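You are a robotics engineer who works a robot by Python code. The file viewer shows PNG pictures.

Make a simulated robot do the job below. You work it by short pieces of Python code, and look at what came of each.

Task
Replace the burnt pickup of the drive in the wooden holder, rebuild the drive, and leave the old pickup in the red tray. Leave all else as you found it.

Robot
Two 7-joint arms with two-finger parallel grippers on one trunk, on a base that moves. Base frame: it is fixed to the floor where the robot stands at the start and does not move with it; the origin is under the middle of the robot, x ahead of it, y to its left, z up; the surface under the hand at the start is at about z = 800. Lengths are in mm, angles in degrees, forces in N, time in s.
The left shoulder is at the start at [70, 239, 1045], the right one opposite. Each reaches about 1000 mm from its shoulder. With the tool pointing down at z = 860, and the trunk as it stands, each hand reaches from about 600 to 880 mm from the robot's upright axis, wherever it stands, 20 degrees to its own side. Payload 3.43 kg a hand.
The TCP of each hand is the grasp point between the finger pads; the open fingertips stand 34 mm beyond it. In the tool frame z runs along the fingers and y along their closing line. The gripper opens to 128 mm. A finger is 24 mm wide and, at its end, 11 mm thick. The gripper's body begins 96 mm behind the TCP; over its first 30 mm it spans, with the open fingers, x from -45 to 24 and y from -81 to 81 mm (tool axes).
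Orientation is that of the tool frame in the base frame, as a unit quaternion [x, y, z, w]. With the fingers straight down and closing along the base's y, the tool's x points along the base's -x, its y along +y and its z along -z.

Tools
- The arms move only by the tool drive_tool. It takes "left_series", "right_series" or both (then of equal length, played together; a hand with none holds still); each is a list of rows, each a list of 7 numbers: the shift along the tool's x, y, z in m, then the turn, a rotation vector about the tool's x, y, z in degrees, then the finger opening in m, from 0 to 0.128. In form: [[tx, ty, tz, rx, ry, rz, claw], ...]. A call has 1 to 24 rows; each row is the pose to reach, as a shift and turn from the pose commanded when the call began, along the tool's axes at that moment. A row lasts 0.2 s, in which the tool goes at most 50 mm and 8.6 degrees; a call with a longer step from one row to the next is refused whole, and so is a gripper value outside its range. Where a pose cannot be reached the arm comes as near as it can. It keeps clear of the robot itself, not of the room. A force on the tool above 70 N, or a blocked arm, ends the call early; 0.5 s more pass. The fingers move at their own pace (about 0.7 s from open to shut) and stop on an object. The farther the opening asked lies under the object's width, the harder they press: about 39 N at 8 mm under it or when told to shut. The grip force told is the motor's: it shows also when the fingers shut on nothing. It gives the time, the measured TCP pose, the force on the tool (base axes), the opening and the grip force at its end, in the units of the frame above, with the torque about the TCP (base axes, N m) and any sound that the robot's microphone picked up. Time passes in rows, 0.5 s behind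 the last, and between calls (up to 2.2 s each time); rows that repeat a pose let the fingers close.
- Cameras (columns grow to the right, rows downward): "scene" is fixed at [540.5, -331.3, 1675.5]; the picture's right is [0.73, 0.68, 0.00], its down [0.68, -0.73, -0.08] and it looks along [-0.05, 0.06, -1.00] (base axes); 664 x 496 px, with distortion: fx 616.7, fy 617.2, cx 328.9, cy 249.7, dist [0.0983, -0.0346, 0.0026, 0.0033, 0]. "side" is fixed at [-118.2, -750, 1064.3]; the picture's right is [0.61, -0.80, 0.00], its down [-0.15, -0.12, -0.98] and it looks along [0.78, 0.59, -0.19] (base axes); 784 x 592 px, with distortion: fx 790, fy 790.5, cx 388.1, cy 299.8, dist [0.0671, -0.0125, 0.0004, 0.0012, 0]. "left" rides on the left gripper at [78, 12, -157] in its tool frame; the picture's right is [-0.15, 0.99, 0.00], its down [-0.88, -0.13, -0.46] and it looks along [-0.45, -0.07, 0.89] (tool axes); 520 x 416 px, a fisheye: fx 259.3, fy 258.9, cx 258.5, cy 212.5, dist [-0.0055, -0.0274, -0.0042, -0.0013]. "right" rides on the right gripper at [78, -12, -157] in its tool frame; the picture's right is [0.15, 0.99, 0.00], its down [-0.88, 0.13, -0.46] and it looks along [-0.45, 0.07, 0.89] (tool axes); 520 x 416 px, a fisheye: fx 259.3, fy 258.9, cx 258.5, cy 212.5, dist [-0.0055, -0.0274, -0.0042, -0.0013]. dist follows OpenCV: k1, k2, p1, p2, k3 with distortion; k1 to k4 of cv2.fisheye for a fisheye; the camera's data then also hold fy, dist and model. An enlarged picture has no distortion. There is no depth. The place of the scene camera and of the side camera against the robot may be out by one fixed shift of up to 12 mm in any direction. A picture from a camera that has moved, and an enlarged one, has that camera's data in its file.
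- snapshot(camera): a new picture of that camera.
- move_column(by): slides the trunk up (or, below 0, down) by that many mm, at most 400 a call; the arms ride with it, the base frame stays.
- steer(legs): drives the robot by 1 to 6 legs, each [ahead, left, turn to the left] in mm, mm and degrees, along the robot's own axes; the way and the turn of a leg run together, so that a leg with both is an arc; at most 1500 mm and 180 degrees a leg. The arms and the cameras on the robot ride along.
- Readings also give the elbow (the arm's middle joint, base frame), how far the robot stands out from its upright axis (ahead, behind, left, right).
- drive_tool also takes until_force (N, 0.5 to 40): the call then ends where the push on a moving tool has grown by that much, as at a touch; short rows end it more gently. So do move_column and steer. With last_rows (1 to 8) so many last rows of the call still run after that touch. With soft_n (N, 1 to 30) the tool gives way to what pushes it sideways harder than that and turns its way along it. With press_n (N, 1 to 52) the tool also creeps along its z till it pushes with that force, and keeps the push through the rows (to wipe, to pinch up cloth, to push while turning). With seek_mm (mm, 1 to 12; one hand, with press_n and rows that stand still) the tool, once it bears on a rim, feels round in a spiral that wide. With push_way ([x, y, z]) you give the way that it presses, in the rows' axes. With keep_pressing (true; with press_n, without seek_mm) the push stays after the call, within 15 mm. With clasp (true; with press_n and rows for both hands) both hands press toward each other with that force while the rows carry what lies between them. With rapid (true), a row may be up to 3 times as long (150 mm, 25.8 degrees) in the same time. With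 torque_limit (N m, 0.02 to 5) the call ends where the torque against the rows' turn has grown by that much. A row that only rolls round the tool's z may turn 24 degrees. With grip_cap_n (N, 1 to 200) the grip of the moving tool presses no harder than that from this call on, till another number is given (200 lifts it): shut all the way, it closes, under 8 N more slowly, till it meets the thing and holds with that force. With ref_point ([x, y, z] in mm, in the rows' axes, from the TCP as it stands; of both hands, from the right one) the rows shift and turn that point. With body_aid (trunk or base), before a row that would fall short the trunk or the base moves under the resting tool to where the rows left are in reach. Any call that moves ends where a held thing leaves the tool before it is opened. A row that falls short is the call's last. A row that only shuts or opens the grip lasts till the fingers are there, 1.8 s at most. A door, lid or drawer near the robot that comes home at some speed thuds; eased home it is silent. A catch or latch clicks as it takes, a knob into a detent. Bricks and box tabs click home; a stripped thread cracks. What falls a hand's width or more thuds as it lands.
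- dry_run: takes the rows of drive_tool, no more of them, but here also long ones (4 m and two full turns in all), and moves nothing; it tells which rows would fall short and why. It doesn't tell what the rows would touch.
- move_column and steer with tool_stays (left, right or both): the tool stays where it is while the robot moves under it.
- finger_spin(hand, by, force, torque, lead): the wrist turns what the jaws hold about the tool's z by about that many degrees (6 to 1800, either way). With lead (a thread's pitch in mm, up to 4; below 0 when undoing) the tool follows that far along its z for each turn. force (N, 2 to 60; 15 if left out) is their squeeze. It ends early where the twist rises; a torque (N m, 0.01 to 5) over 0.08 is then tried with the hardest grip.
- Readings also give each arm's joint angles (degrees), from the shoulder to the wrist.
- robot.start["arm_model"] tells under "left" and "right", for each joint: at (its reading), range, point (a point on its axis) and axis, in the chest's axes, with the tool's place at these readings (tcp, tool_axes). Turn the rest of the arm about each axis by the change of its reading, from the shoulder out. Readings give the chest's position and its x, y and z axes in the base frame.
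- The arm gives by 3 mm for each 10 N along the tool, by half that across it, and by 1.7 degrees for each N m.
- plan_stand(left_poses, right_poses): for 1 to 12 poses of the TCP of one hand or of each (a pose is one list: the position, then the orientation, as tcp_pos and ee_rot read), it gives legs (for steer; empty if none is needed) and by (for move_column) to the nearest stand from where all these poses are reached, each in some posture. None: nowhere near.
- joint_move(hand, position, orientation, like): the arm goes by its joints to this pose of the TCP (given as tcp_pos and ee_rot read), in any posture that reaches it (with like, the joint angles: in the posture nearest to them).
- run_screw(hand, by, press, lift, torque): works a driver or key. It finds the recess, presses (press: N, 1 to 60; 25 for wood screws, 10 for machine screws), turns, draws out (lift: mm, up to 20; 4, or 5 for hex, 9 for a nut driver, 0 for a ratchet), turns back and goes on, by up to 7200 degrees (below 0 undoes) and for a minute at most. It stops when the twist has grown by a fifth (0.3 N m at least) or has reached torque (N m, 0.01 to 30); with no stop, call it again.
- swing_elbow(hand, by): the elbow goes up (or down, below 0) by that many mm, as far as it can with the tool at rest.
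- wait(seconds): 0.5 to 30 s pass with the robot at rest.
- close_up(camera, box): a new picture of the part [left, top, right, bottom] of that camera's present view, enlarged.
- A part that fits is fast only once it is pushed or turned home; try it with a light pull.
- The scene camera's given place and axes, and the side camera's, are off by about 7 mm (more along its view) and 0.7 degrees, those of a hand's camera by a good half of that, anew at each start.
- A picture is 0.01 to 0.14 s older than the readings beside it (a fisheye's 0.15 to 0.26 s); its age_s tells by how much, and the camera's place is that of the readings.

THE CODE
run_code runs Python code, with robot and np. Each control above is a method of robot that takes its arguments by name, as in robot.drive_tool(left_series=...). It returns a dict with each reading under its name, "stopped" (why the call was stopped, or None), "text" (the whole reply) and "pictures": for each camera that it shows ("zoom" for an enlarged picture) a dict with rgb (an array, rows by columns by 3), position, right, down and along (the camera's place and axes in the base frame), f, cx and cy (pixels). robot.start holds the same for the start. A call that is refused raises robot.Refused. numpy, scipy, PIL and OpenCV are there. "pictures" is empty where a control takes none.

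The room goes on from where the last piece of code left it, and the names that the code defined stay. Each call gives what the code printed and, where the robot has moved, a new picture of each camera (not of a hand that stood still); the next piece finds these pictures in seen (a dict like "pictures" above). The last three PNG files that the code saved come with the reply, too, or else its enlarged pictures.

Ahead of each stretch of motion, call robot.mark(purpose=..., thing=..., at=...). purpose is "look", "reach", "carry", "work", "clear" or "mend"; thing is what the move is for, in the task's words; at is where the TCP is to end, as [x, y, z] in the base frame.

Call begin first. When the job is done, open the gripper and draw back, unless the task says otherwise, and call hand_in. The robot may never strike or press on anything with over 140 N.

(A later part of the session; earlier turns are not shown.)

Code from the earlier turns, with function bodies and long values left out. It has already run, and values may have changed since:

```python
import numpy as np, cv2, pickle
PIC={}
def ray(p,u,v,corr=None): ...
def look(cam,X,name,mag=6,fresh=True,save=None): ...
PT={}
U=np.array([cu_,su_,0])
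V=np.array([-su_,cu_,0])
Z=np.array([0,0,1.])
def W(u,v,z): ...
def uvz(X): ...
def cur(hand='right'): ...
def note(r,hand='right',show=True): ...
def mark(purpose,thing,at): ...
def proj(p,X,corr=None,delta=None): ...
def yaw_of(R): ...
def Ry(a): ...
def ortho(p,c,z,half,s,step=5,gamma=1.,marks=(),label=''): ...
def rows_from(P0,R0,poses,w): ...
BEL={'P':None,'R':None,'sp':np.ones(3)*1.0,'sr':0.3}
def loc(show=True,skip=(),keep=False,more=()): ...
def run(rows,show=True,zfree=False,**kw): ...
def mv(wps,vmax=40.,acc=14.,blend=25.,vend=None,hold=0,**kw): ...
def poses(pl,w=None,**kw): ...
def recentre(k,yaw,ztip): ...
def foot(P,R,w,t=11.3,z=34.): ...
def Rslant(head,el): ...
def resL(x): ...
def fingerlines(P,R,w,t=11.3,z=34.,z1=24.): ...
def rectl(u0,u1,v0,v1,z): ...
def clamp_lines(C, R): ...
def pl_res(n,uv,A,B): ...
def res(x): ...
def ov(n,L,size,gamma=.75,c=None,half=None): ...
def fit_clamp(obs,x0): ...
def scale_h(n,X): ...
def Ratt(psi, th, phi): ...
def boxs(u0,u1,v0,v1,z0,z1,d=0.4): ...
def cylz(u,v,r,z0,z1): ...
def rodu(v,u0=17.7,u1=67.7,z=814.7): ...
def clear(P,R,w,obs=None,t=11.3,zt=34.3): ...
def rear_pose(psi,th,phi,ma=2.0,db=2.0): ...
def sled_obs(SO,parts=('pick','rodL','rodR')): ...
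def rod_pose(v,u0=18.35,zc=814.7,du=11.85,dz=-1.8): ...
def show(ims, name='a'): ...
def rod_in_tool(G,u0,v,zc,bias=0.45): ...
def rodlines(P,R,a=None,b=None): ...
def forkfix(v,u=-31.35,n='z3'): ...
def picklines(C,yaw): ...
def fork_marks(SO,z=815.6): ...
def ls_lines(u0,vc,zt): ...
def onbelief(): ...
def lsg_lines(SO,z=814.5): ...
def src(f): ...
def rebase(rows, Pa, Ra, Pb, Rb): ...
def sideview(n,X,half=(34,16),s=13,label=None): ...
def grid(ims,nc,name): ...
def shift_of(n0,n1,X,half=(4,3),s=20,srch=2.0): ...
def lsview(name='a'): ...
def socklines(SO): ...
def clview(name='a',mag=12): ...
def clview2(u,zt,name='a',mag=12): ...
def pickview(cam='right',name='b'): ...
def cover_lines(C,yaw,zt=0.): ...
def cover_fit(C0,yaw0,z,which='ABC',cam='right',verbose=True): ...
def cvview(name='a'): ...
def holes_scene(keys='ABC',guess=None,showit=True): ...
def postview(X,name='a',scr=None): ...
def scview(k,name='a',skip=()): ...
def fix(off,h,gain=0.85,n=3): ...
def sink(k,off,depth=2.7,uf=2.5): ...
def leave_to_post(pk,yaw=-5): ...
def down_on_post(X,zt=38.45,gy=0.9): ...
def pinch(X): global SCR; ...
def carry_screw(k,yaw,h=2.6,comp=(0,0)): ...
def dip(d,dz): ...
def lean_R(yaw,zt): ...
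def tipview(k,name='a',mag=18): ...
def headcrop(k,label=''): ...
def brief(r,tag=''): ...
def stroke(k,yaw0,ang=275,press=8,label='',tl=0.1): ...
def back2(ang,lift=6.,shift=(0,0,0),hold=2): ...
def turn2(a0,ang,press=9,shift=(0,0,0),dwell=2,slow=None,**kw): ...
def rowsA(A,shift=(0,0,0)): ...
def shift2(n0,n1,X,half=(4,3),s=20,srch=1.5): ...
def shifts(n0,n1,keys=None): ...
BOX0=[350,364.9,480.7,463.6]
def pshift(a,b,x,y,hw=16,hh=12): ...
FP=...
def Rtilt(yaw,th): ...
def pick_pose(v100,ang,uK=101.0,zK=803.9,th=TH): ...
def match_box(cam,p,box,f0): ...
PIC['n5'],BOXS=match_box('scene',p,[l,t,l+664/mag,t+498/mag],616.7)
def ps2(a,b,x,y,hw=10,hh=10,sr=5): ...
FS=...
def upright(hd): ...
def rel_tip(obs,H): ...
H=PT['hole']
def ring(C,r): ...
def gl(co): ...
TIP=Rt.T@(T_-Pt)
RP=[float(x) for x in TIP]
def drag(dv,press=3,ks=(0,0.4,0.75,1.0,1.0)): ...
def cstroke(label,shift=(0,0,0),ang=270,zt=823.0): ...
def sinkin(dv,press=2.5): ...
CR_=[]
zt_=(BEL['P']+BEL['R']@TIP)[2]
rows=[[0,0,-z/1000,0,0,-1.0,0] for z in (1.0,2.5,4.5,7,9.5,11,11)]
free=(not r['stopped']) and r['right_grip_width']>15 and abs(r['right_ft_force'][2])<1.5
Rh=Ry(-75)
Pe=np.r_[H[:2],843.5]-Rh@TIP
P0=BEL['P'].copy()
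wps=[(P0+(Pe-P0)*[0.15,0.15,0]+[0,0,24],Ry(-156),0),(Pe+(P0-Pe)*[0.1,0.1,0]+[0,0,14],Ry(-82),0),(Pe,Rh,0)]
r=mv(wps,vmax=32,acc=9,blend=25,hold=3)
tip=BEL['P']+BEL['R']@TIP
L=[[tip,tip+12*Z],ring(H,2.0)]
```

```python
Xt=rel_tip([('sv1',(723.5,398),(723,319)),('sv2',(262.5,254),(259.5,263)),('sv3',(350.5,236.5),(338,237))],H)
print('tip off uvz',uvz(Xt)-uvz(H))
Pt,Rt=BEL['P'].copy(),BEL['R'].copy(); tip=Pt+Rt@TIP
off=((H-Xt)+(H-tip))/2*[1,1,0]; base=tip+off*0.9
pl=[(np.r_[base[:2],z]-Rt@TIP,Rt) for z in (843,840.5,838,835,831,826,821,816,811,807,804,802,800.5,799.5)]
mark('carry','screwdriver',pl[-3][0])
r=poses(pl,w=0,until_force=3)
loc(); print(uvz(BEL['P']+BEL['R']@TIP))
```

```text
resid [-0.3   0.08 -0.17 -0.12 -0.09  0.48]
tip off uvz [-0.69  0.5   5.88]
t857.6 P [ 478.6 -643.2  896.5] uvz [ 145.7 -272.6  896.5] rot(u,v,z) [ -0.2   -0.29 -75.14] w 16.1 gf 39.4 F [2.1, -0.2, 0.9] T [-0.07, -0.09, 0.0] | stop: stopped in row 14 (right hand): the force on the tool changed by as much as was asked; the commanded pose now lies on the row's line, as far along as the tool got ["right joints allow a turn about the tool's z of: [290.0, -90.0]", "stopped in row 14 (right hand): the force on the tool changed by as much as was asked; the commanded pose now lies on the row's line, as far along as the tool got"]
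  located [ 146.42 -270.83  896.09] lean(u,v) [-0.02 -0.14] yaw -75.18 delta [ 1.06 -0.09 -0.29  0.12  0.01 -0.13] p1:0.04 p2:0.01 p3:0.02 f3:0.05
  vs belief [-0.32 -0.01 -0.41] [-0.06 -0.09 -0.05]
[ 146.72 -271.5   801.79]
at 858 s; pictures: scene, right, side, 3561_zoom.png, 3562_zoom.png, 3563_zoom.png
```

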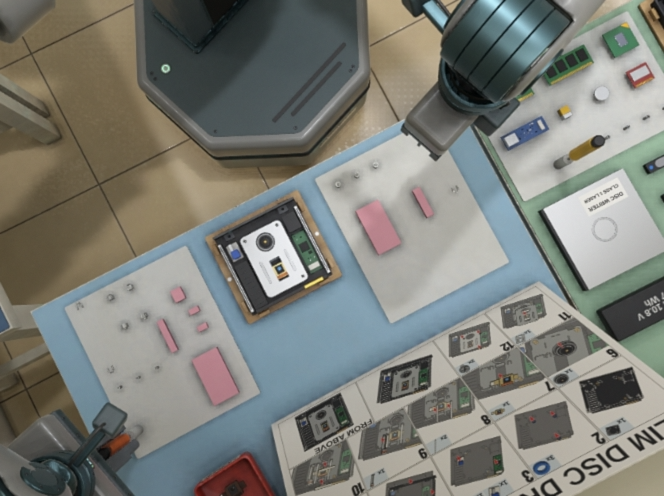

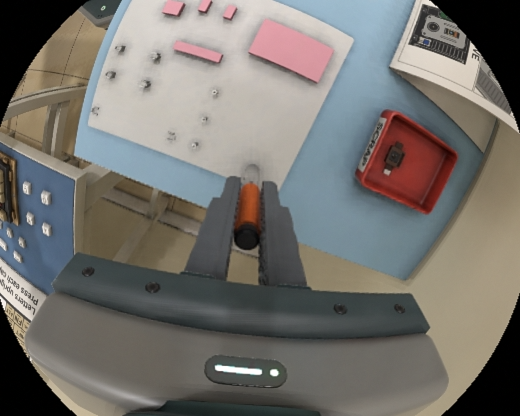

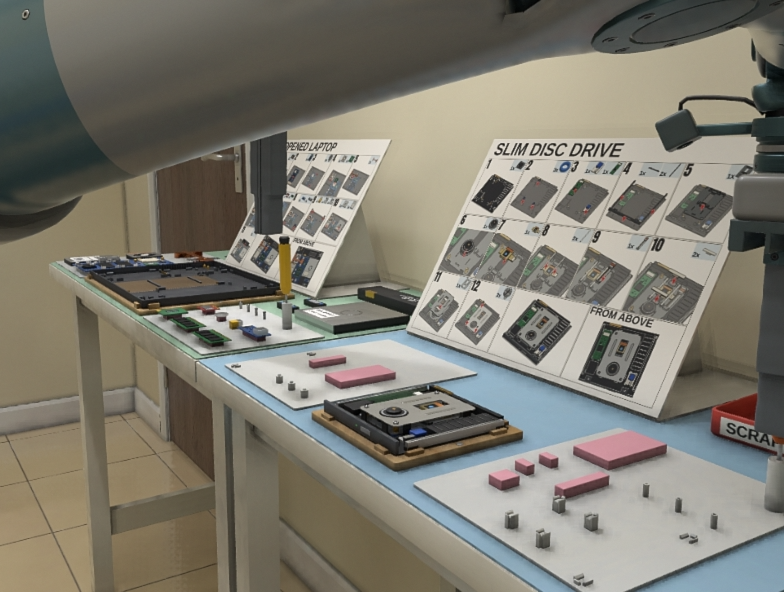

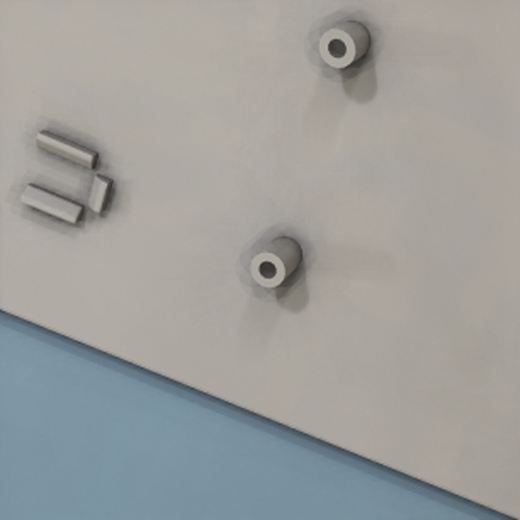

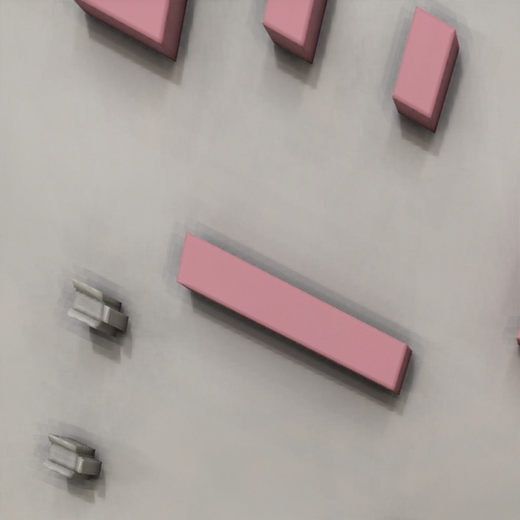

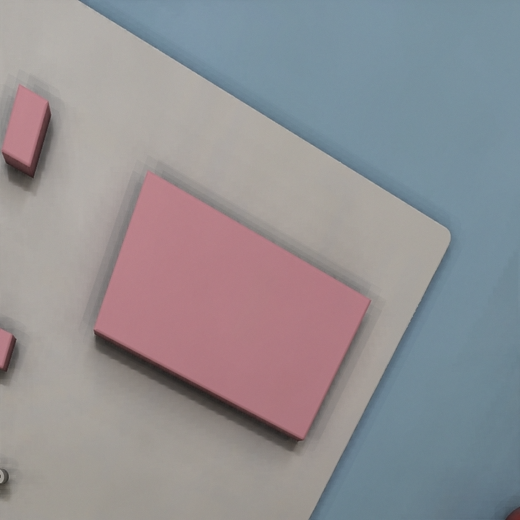

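```python
def from_above(name,refs=()):
    q=dict(robot.close_up(camera='scene',box=[float(b) for b in BOXS])['pictures']['zoom']); q['cam']='scene'; PIC[name]=q
    a=PIC['s0a']['rgb']; names_=list(refs)+[name]; out={k:[ps2(a,PIC[n]['rgb'],int(x/1.45),int(y/1.45),sr=7) for n in names_] for k,(x,y) in FS.items()}
    for j,n in enumerate(names_):
        ks=[k for k in FS if k.startswith('B ') and out[k][j][2]>0.9]; Am=[];bm=[]
        for k in ks:
            x,y=np.array(FS[k])/1.45/4.3; Am+=[[1,0,-y],[0,1,x]]; bm+=list(out[k][j][:2])
        so=np.linalg.lstsq(np.array(Am),np.array(bm),rcond=None)[0]
        for k in FS:
            x,y=np.array(FS[k])/1.45/4.3; d=np.array(out[k][j][:2])-np.array([[1,0,-y],[0,1,x]])@so
            out[k][j]=(d@[0.467,0.884],d@[0.884,-0.467],out[k][j][2])
    for k in FS: print('%-12s'%k,'   '.join('%5.2f %5.2f (%.2f)'%v for v in out[k]))
def from_side(name):
    q=dict(robot.close_up(camera='side',box=BOX0)['pictures']['zoom']); q['cam']='side'; PIC[name]=q
    for k in ['H pin','B led','B railclip','B gold','B block','B wallL','railR','railL','pcb','solenoid']:
        print('%-12s'%k,'%5.2f %5.2f (%.2f)'%pshift(PIC['d0a']['rgb'],q['rgb'],*FP[k]))
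    for k,xy in {'railL a':(330,147),'railL b':(150,181),'railL c':(40,200)}.items(): print('%-12s'%k,'%5.2f %5.2f (%.2f)'%pshift(PIC['d0a']['rgb'],q['rgb'],*xy,hw=16,hh=8))
from_above('n6',('n5',)); from_side('n7')
look('scene',W(22,58,815),'m4',6); look('side',W(22,58,815),'m1',6)
show([ortho(PIC['m4'],(50,58),816.5,32,14,step=5,label='rear'),ortho(PIC['m4'],(-8,58),816.5,32,14,step=5,label='front')],'a')
show([sideview('m1',W(22,58,814),(58,22),16,label='now')],'b')
```

```text
H pinL        0.34  0.39 (0.99)   -0.46  0.09 (0.99)
H pinR        0.33  0.38 (0.99)    0.37  0.07 (0.99)
B knob        0.00  0.01 (0.99)    0.01  0.00 (0.99)
B block       0.01  0.02 (0.99)    0.00  0.02 (0.99)
B block2     -0.01  0.00 (0.99)   -0.03  0.01 (0.98)
B gold1      -0.01 -0.02 (1.00)    0.01 -0.00 (1.00)
B gold2      -0.02  0.00 (1.00)    0.01  0.01 (0.99)
B rib        -0.01 -0.05 (0.97)    0.00 -0.03 (0.97)
B rib2       -0.02  0.00 (0.97)   -0.00 -0.02 (0.97)
B ribc        0.06  0.03 (0.97)   -0.00  0.02 (0.98)
railL end    -0.10 -0.13 (0.99)   -0.10 -0.07 (0.99)
railL mid     1.16 -0.04 (1.00)   -2.34 -0.03 (1.00)
railL top    -0.61  0.09 (1.00)   -0.41 -0.01 (1.00)
railR        -1.46  0.02 (1.00)   -0.18  0.02 (1.00)
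railR2       -0.94  0.01 (1.00)    2.04 -0.01 (1.00)
railR end     0.72 -0.01 (0.97)   -0.01  0.02 (0.99)
pcb1         -0.04 -0.02 (0.99)   -0.02 -0.00 (1.00)
pcb2          0.00  0.01 (1.00)   -0.02  0.00 (1.00)
pcb3         -0.01  0.03 (0.99)   -0.01  0.01 (1.00)
pcb con       0.01 -0.01 (1.00)   -0.02  0.02 (1.00)
sol          -0.02  0.00 (0.99)    0.01 -0.01 (0.99)
sol2         -0.01 -0.00 (0.99)    0.01  0.01 (0.99)
sol plunger   0.00 -0.02 (0.99)   -0.00 -0.01 (1.00)
spindle       0.02 -0.31 (1.00)    0.07  0.09 (1.00)
cover1        0.03 -0.00 (0.98)    0.07  0.03 (0.98)
cover2        0.13  0.06 (0.96)    0.17  0.08 (0.99)
scrA          1.88  0.14 (0.34)   -0.00  0.02 (0.96)
scrB         -0.07  0.05 (0.45)   -0.03  0.02 (0.84)
H pin         0.02 -0.02 (0.99)
B led        -0.12  0.10 (0.98)
B railclip   -0.41  0.02 (0.98)
B gold        0.37 -0.08 (0.99)
B block       0.20  0.06 (0.98)
B wallL       0.49 -0.04 (0.98)
railR        -0.43 -0.00 (0.99)
railL         0.51 -0.12 (0.99)
pcb           0.43 -0.02 (1.00)
solenoid     -0.25 -0.02 (0.99)
railL a       0.78 -0.02 (0.99)
railL b       0.35 -0.02 (1.00)
railL c       0.18 -0.00 (1.00)
at 858 s; pictures: a.png, b.png
```

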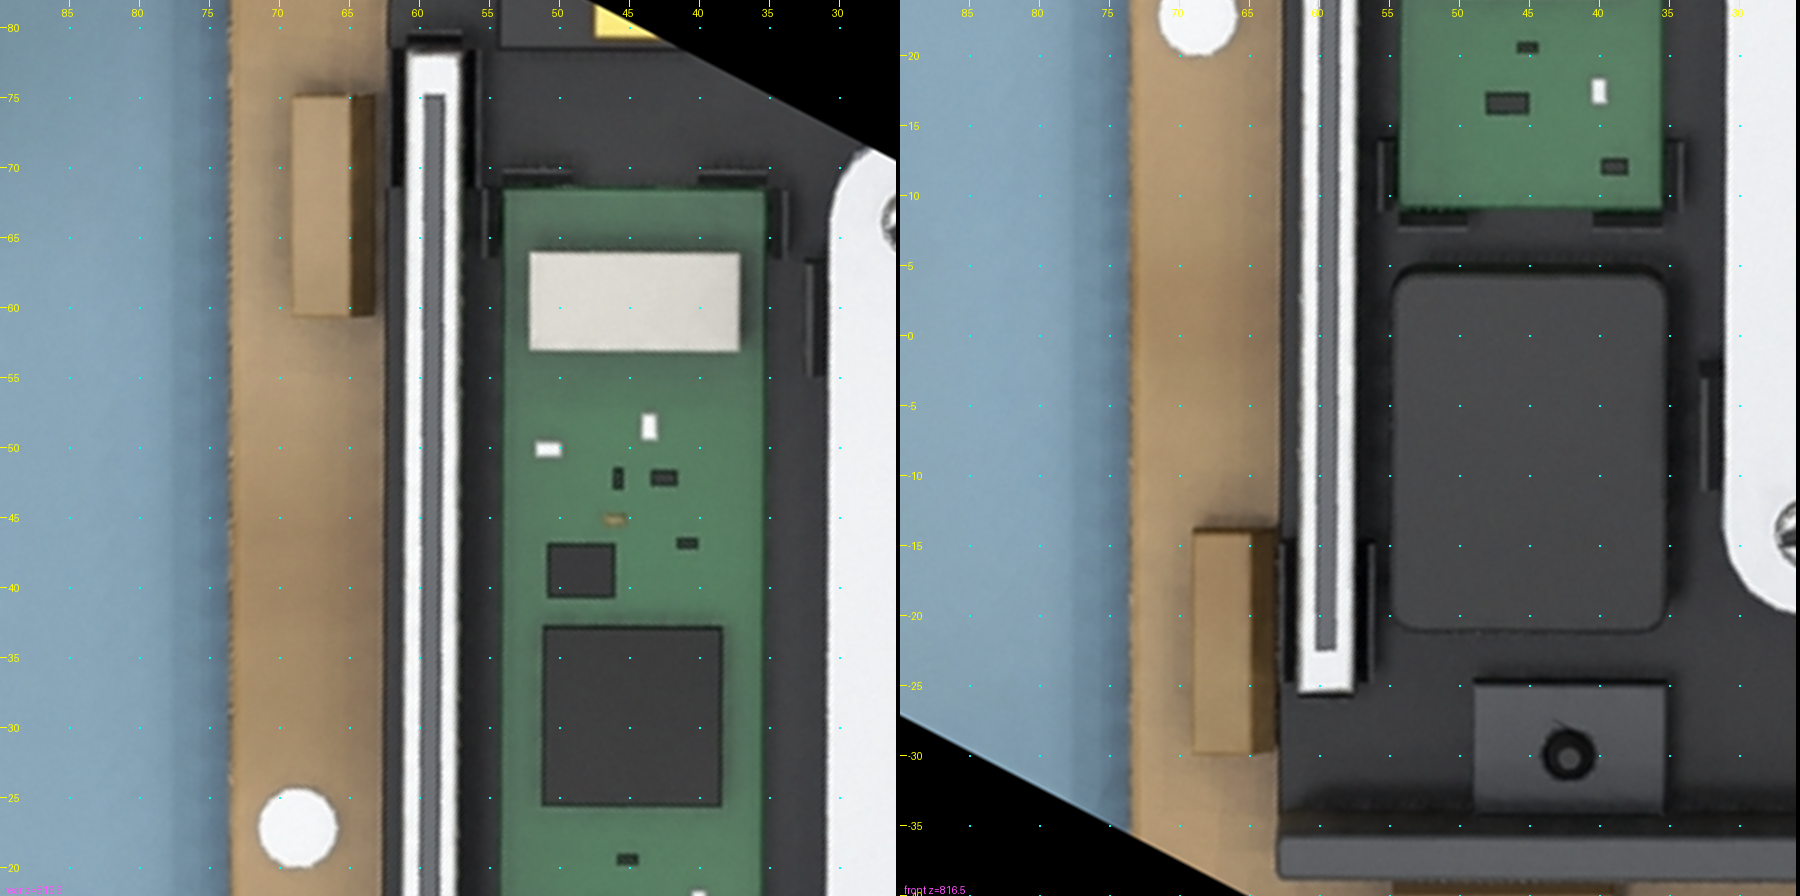

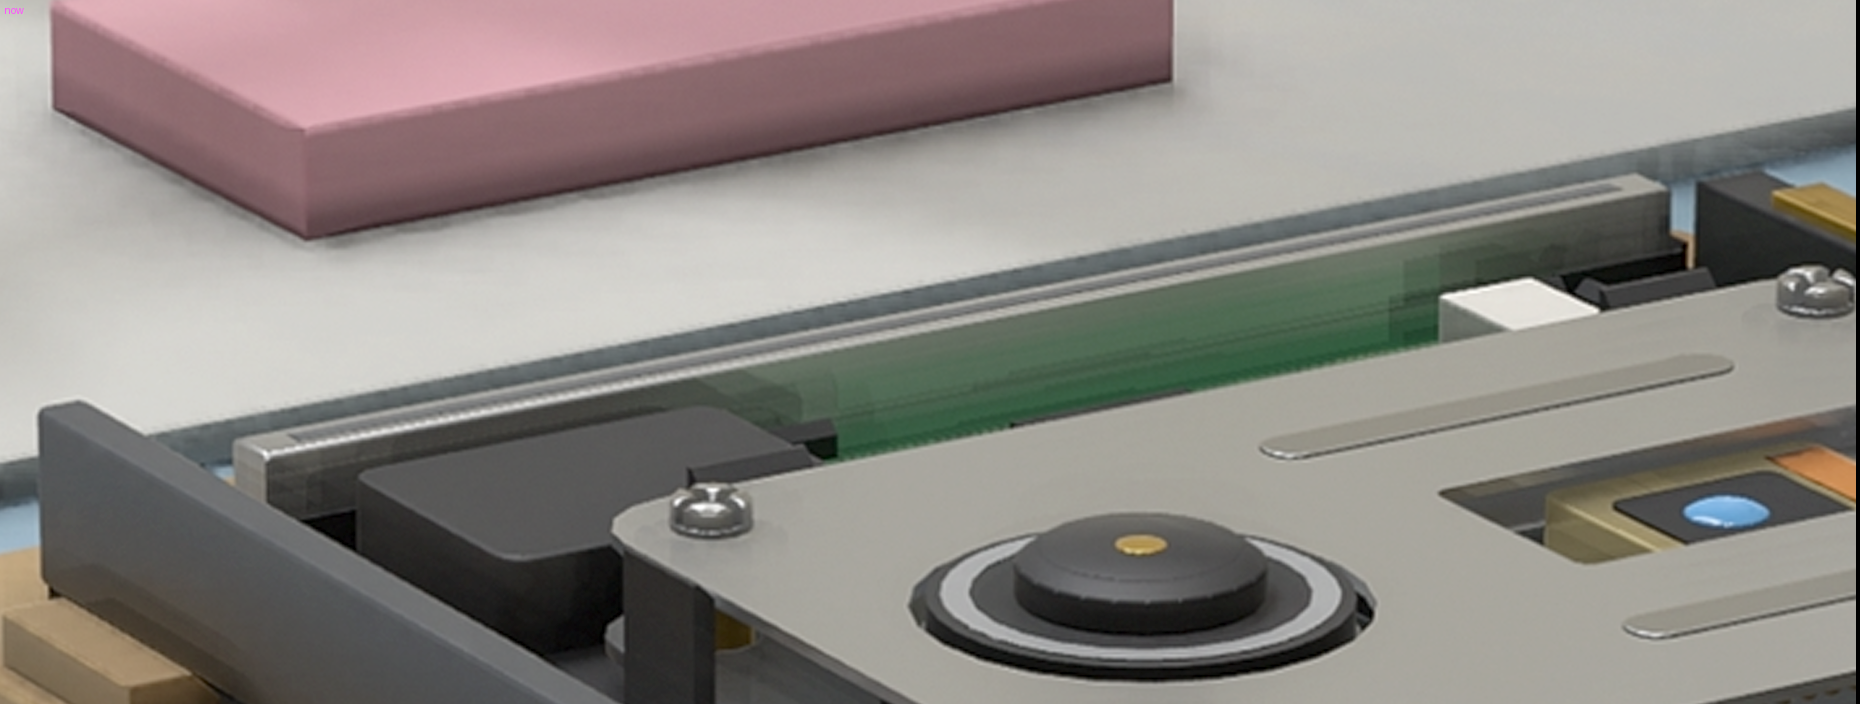

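```python
# rail top from the side picture: near-side top corners
def z_on(n,uv,u,v):
    o,dv_=ray(PIC[n],*uv)[:2]; X=W(u,v,0); k=((X-o)[:2]@dv_[:2])/(dv_[:2]@dv_[:2]); Y=o+k*dv_; return Y[2],np.linalg.norm((Y-X)[:2])
for (u_,v_) in ((78.2,56.95),(-25.5,57.55)):
    for z_ in (815,816,817): print(u_,z_,np.round(np.ravel(proj(PIC['m1'],W(u_,v_,z_))),1),end='; ')
    print()
L=[[W(-25.5,57.55,816),W(78.2,56.95,816),W(78.2,60.95,816),W(-25.5,61.55,816),W(-25.5,57.55,816)],rectl(24.5,37.2,38.4,51.1,810.5)[0] if isinstance(rectl(24.5,37.2,38.4,51.1,810.5)[0],list) else rectl(24.5,37.2,38.4,51.1,810.5)]
show([ov('m1',L,1800,c=W(26,58,814),half=(390,130))],'a')
```

```text
78.2 815 [674.9 242.8]; 78.2 816 [675.  237.1]; 78.2 817 [675.1 231.5]; 
-25.5 815 [139.9 346.9]; -25.5 816 [139.9 340.8]; -25.5 817 [139.8 334.8];
at 858 s; pictures: a.png
```

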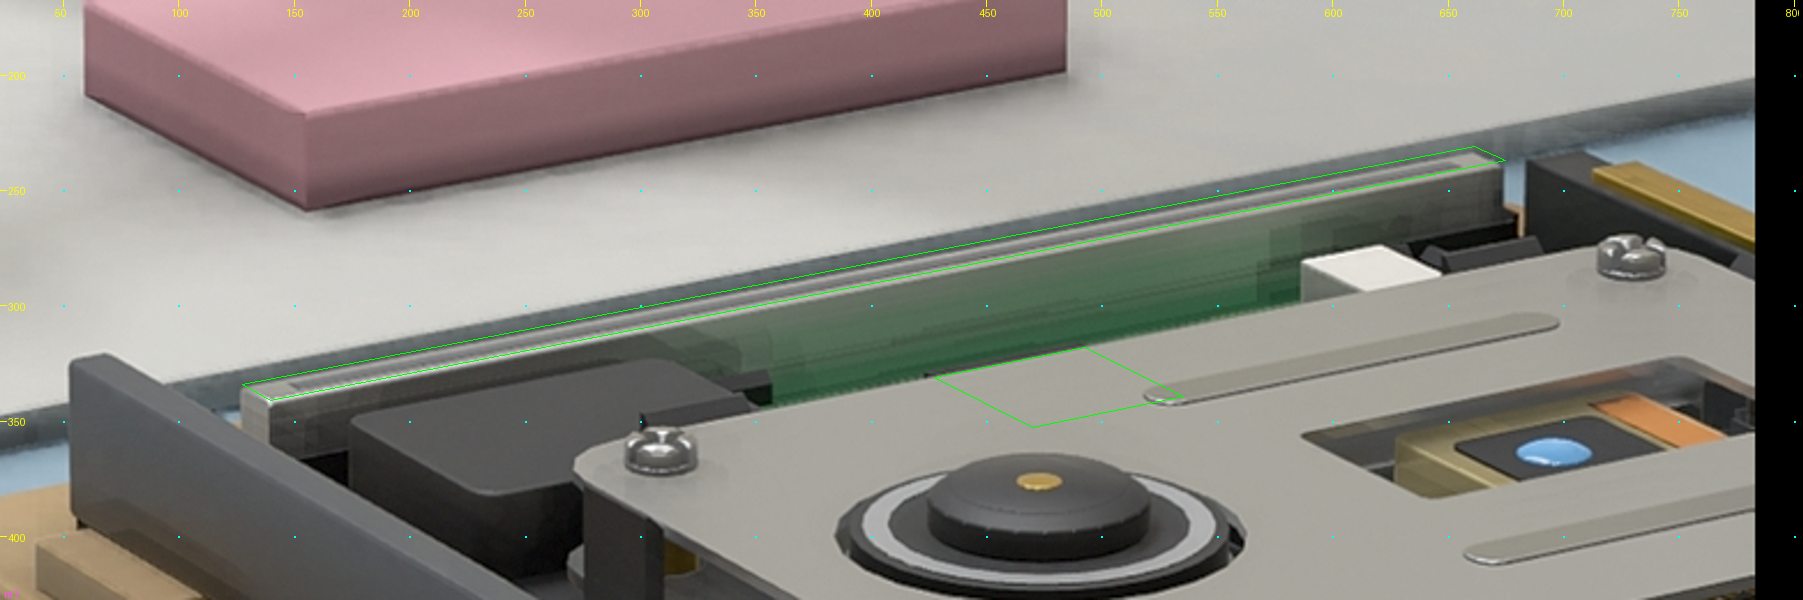

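```python
P0,R0=BEL['P'].copy(),BEL['R'].copy()
mark('clear','screwdriver',P0+[0,0,92])
rows=rows_from(P0,R0,[(P0,R0)],34)*2+rows_from(P0,R0,[(P0+[0,0,z],R0) for z in (6,20,42,66,84,92)],34)
r=run(rows)
RAIL=W(26.3,59.25,815.8); Rr=Ry(-0.33)
Pe=RAIL+[0,0,34+4.5]
mark('mend','loose side rail of the drive',RAIL+[0,0,30.2])
P0=BEL['P'].copy()
r=mv([(P0+(Pe-P0)*[0.25,0.25,0.05],Ry(-58),30),(Pe+[0,0,30]-V*18+U*7,Ry(-4),10),(Pe,Rr,10)],vmax=40,acc=11,blend=25,hold=3)
loc()
Pt,Rt=BEL['P'],BEL['R']; print('off',uvz(Pt+Rt[:,2]*34)-uvz(RAIL))
L=fingerlines(Pt,Rt,r['right_grip_width'])+[[W(-25.5,57.55,815.8),W(78.2,56.95,815.8),W(78.2,60.95,815.8),W(-25.5,61.55,815.8),W(-25.5,57.55,815.8)]]
look('side',RAIL,'sv1',10); look('right',RAIL,'sv2',7)
show([ov('sv1',L,1000),ov('sv2',L,800)],'a')
```

```text
t859.8 P [ 479.2 -642.1  987.8] uvz [ 145.89 -271.36  987.8 ] rot(u,v,z) [ -0.22  -0.16 -75.14] w 34.1 gf 0.0 F [0.2, 0.9, -0.1] T [-0.02, -0.01, 0.01] | stop: None ["right joints allow a turn about the tool's z of: [280.0, -90.0]"]
t863.7 P [ 479.6 -292.2  853.1] uvz [ 25.85  57.31 853.1 ] rot(u,v,z) [-0.25  0.07 -0.26] w 10.0 gf 0.1 F [0.2, -0.6, -0.7] T [0.02, -0.01, 0.0] | stop: None ["right joints allow a turn about the tool's z of: [280.0, -70.0]"]
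  located [ 26.12  56.43 853.55] lean(u,v) [-0.03 -0.23] yaw -0.23 delta [ 1.26 -1.06  0.35  0.14 -0.1  -0.05] pinR:0.45 spin:0.28 p1:0.14 f2:0.44 f3:0.26 f1:0.37
  vs belief [-0.18 -2.82 -0.75] [-0.23  0.03  0.1 ]
off [-0.2  -2.96  3.75]
at 864 s; pictures: scene, right, side, a.png
```

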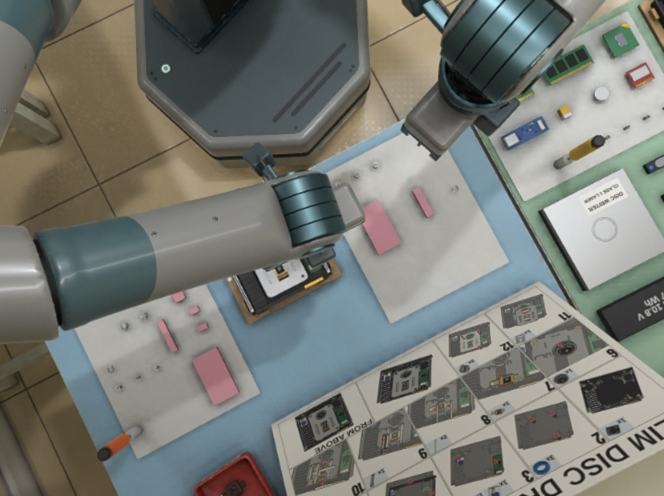

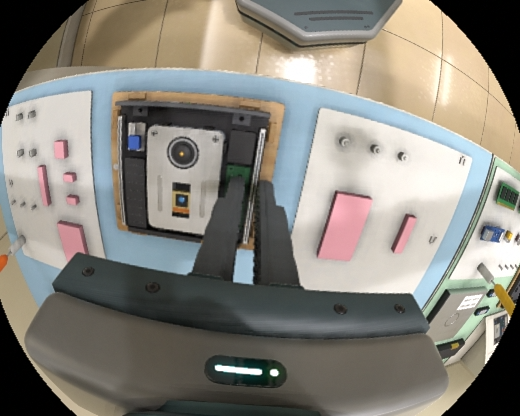

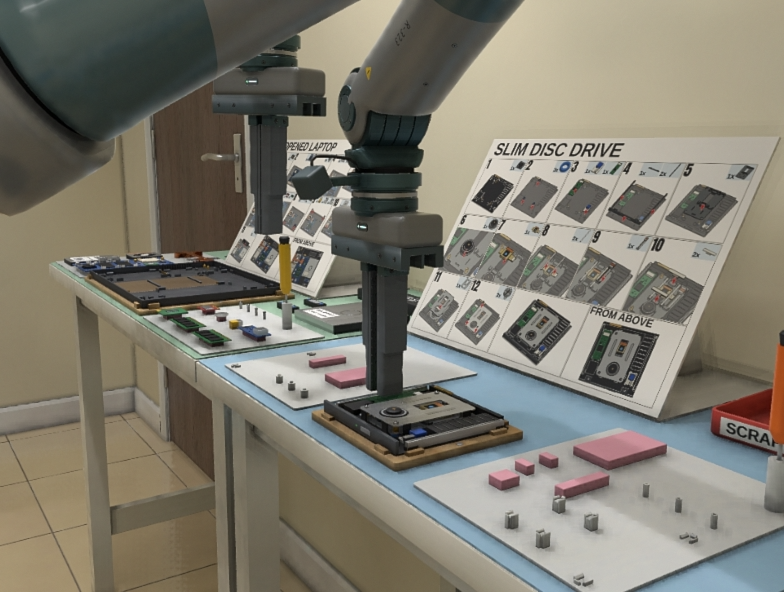

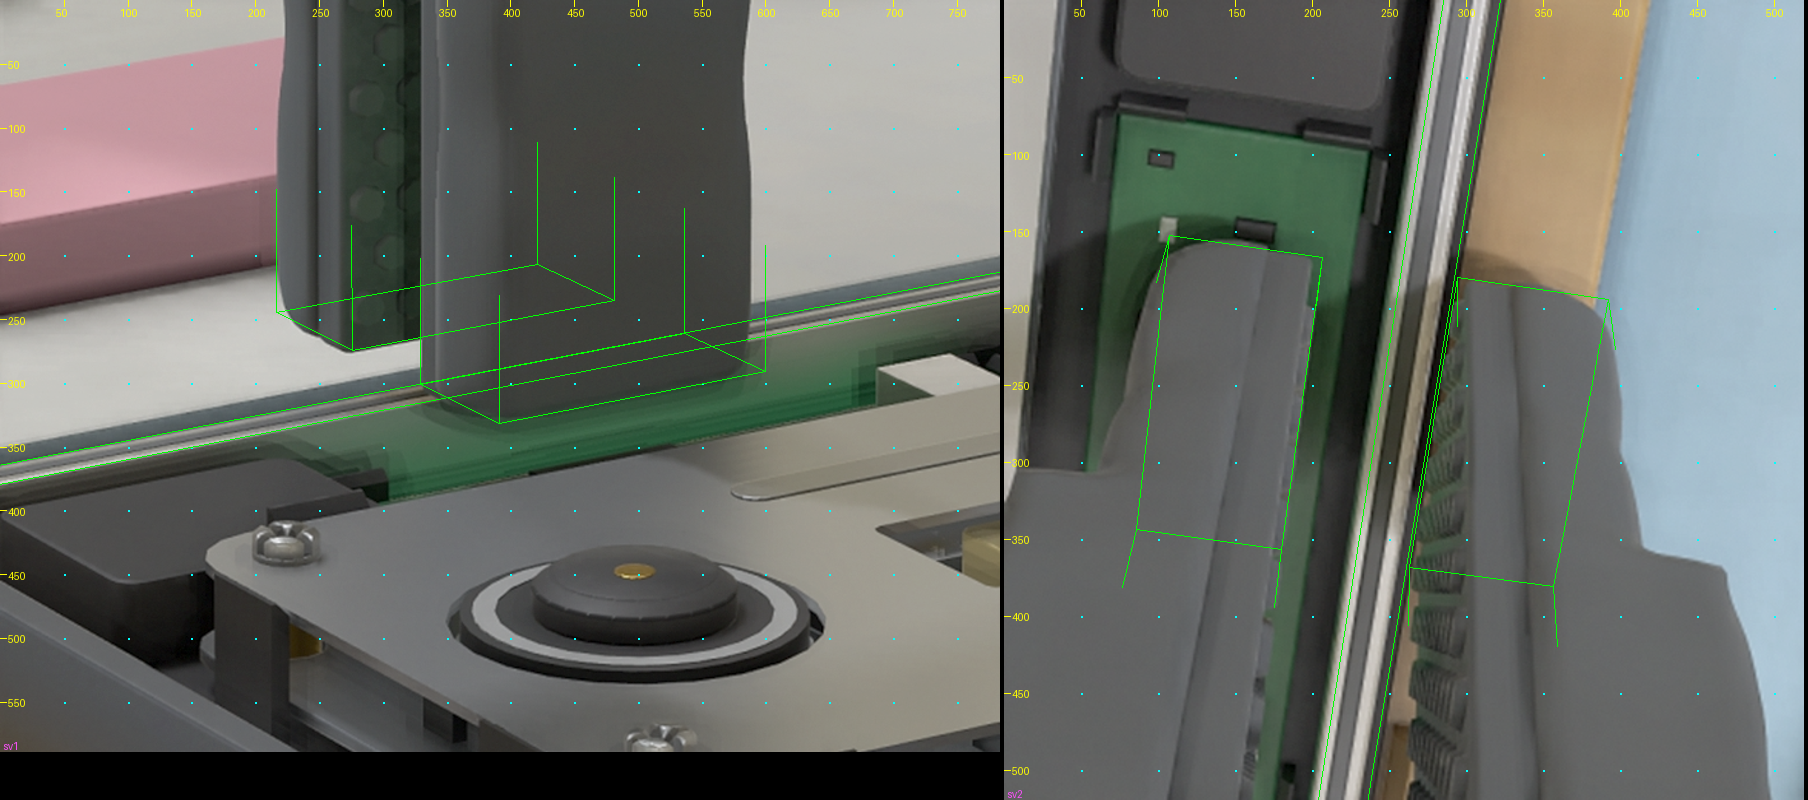

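```python
Pt,Rt=BEL['P'].copy(),BEL['R'].copy()
Pe=W(26.3,59.1,812.2+34)
pl=[(np.r_[Pe[:2],Pt[2]-0.5],Rr),(np.r_[Pe[:2],Pt[2]-2],Rr),(Pe+[0,0,2.8],Rr),(Pe+[0,0,0.8],Rr),(Pe,Rr),(Pe,Rr)]
r=poses(pl,w=10,until_force=3)
loc()
Pt,Rt=BEL['P'],BEL['R']; print('off',uvz(Pt+Rt[:,2]*34)-uvz(RAIL))
def railview(w):
    Pt,Rt=BEL['P'],BEL['R']
    L=fingerlines(Pt,Rt,w)
    look('side',RAIL,'sv1',6); look('right',RAIL-U*8,'sv2',7)
    show([ov('sv1',[],1000),ov('sv2',L,800)],'a')
railview(10)
```

```text
t865.1 P [ 479.7 -288.9  847.3] uvz [ 24.8   60.44 847.3 ] rot(u,v,z) [-0.25  0.07 -0.26] w 10.0 gf 0.1 F [0.8, 0.2, -0.1] T [0.02, -0.01, 0.03] | stop: None ["right joints allow a turn about the tool's z of: [270.0, -80.0]"]
  located [ 26.05  59.92 846.12] lean(u,v) [ 0.05 -0.24] yaw -0.27 delta [-0.34 -1.2  -0.49  0.05 -0.08  0.04] pinR:0.12 spin:0.61 p1:0.15 f2:0.47 f3:0.12 f1:0.29
  vs belief [-0.25  0.82 -0.08] [-0.24 -0.05  0.06]
off [-0.22  0.53 -3.68]
at 865 s; pictures: scene, right, side, a.png
```

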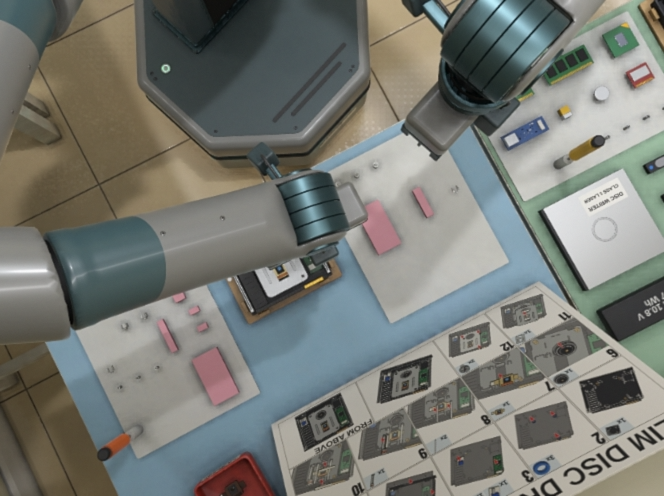

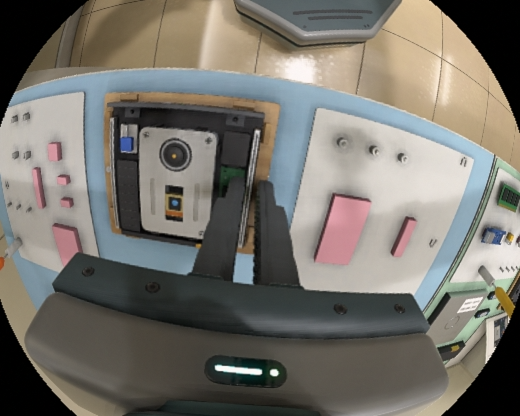

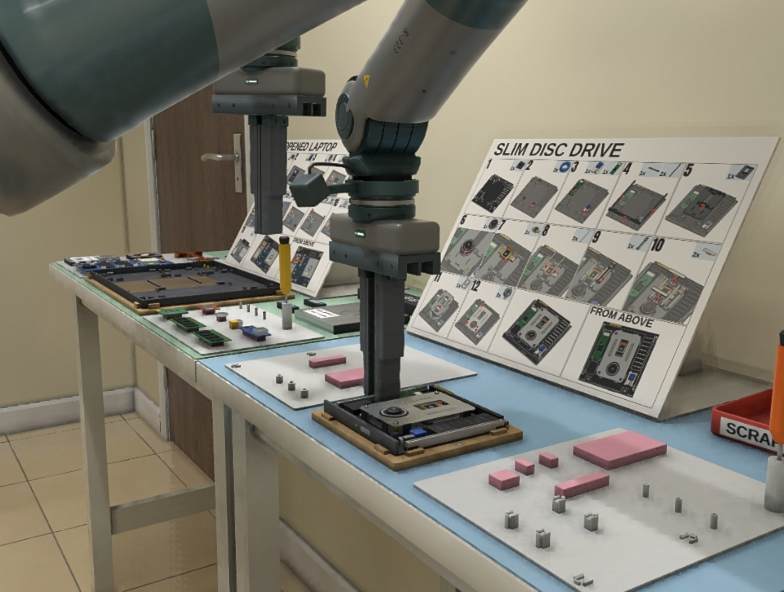

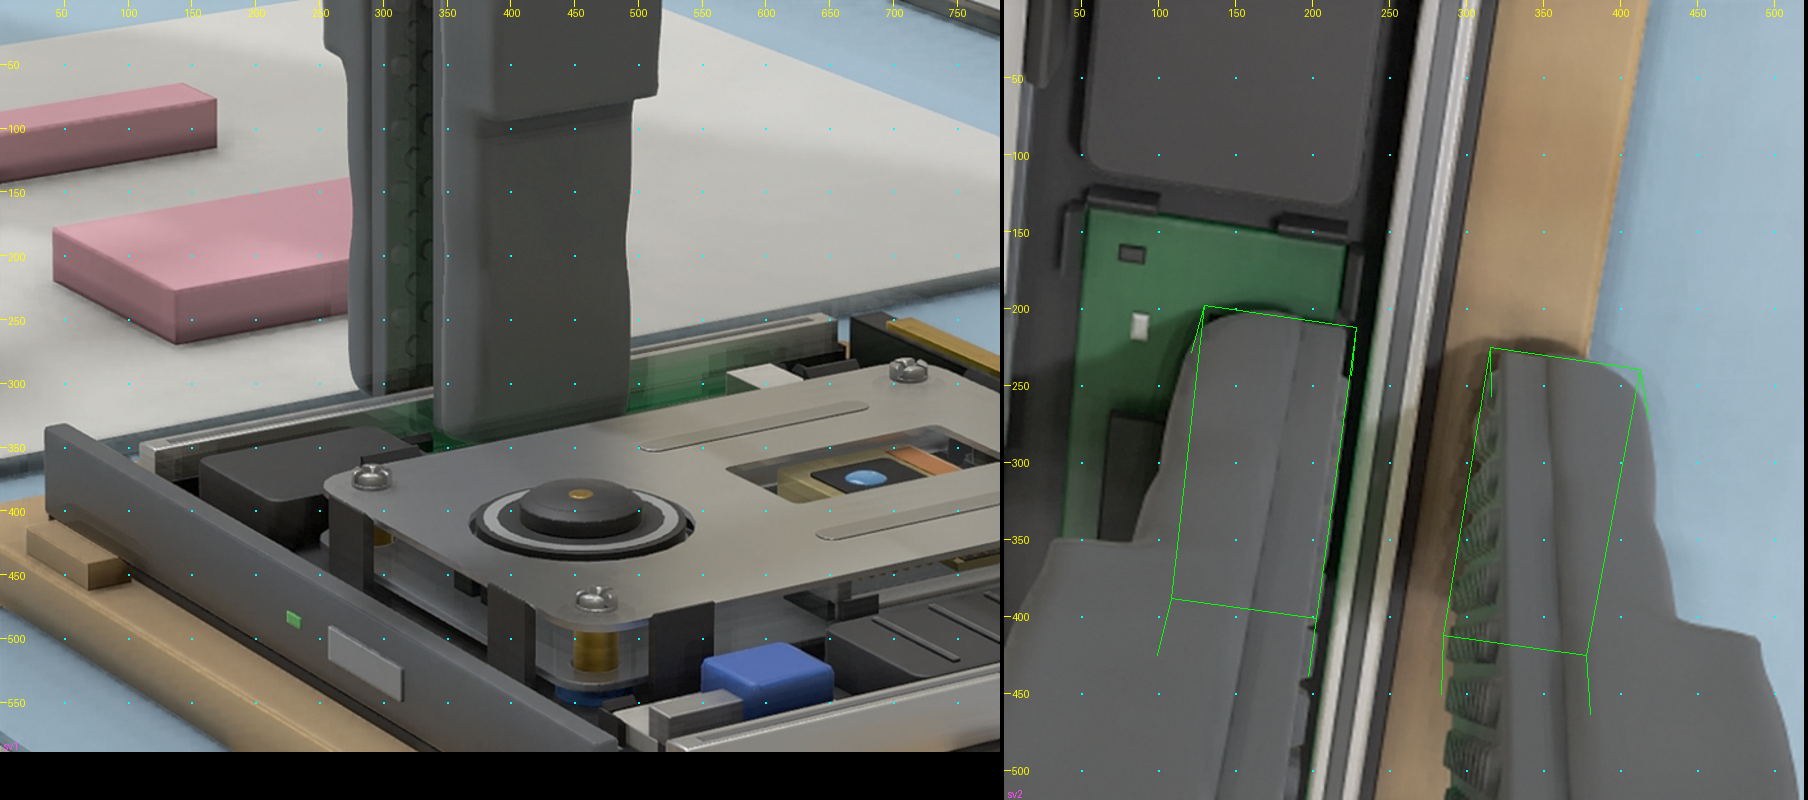

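```python
P0,R0=BEL['P'].copy(),BEL['R'].copy(); P1=P0-V*0.65
mark('mend','loose side rail of the drive',P1)
rows=rows_from(P0,R0,[(P1,R0)],10)*2; rows+=[rows[0][:6]+[0.0]]*5
r=run(rows,grip_cap_n=22); brief(r,'pinch')
if 1.0<r['right_grip_width']<6:
    r=robot.drive_tool(right_series=[[0,0,0,0,0,0,0]]*6,press_n=14); note(r,show=False); brief(r,'press')
loc(); railview(4)
```

```text
t867.1 P [ 480.7 -290.5  846.6] uvz [ 26.29  59.28 846.6 ] rot(u,v,z) [ 0.11  0.02 -0.15] w 2.9 gf 24.2 F [-1.1, 0.8, 0.7] T [-0.02, 0.0, 0.04] | stop: None ["right joints allow a turn about the tool's z of: [270.0, -70.0]"]
pinch t867.1 z 846.6 yaw -0 F [-1.1, 0.8, 0.7] T [-0.02, 0.0, 0.04] w 2.9 stop: None ["right joints allow a turn about the tool's z of: [270.0, -70.0]"]
press t868.5 z 846.4 yaw -0 F [-2.7, -1.8, 13.9] T [-0.07, 0.02, 0.04] w 2.9 stop: None ["right joints allow a turn about the tool's z of: [270.0, -80.0]", 'heard: snap']
  located [ 25.91  59.15 846.03] lean(u,v) [0.01 0.03] yaw -0.20 delta [ 0.46 -1.31 -0.52  0.12 -0.02  0.02] pinR:0.65 w1:0.30 spin:0.51 p1:0.05 f2:0.33 f3:0.22 f1:0.22
  vs belief [-0.14 -0.12 -0.09] [0.27 0.05 0.07]
at 869 s; pictures: scene, right, side, a.png
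```

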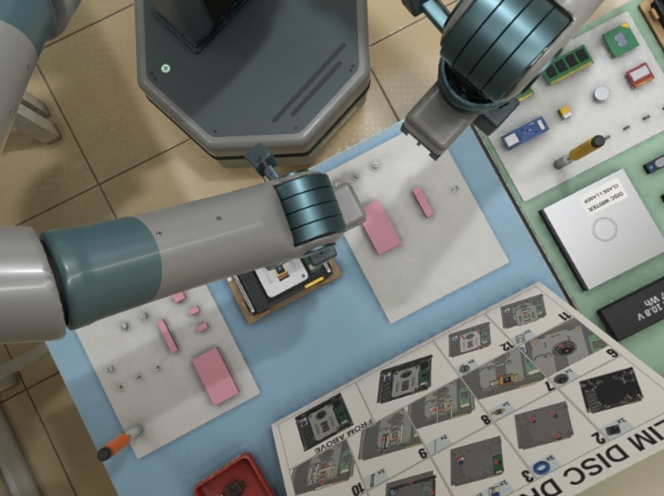

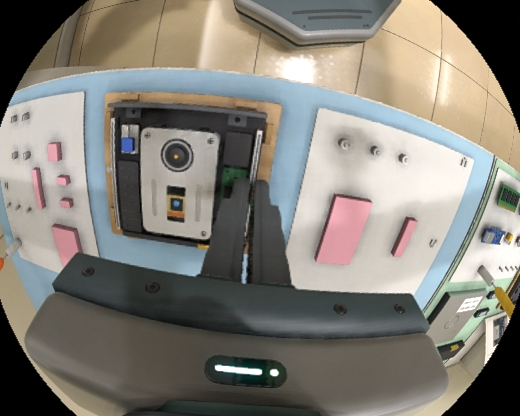

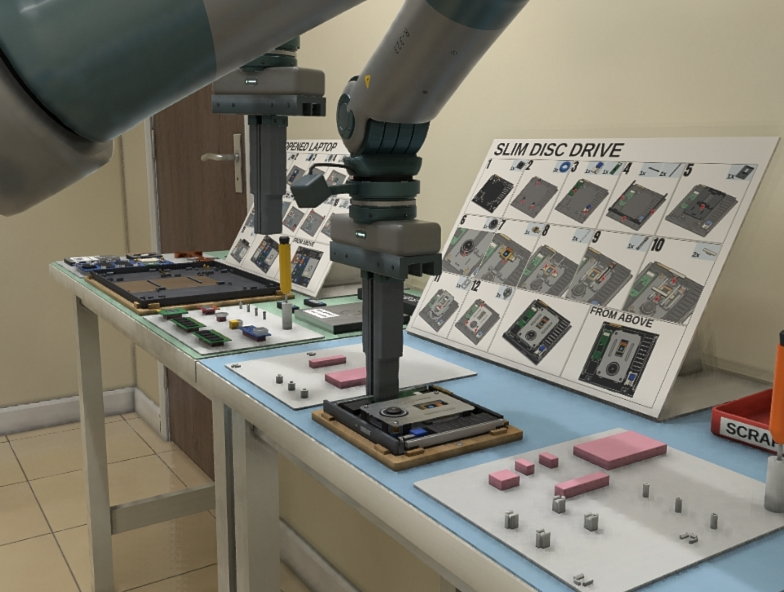

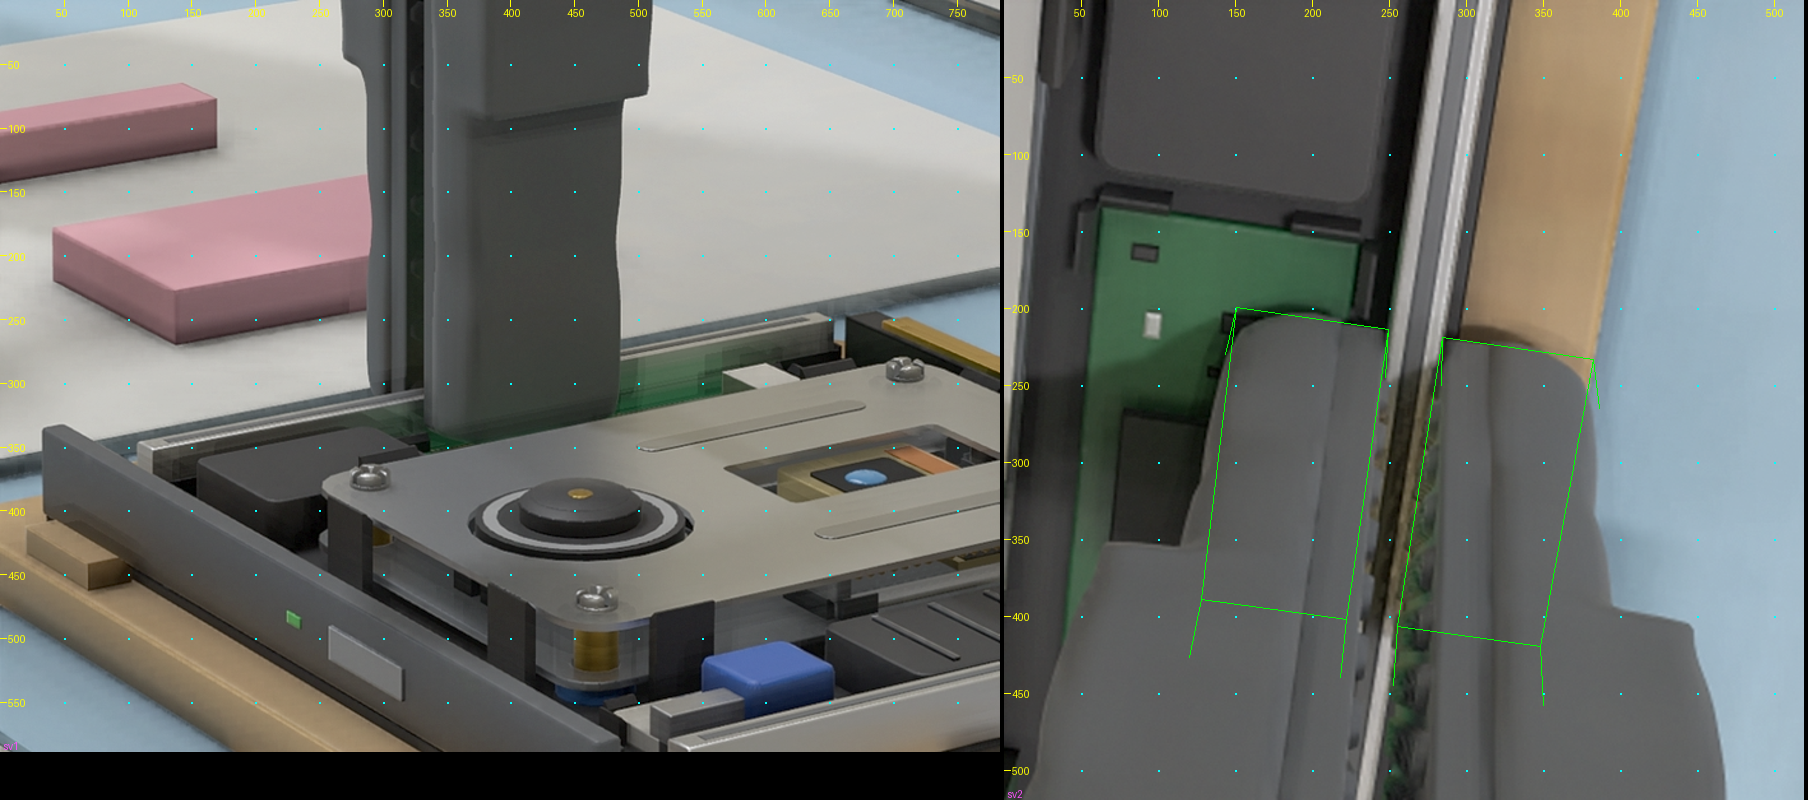

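```python
s_=cur()[1].T@np.array([-0.3,-0.25,0])/1000
r=robot.drive_tool(right_series=[[float(s_[0]),float(s_[1]),0,0,0,0,0]]*6,press_n=2.0); note(r,show=False); brief(r,'ease')
print(r.get('right_mean force'))
```

```text
ease t869.9 z 846.5 yaw -0 F [-1.2, 0.8, 2.8] T [-0.04, -0.01, 0.02] w 2.9 stop: None ["right joints allow a turn about the tool's z of: [270.0, -80.0]"]
[-1.72, 0.11, 2.67]
at 870 s; pictures: scene, side
```

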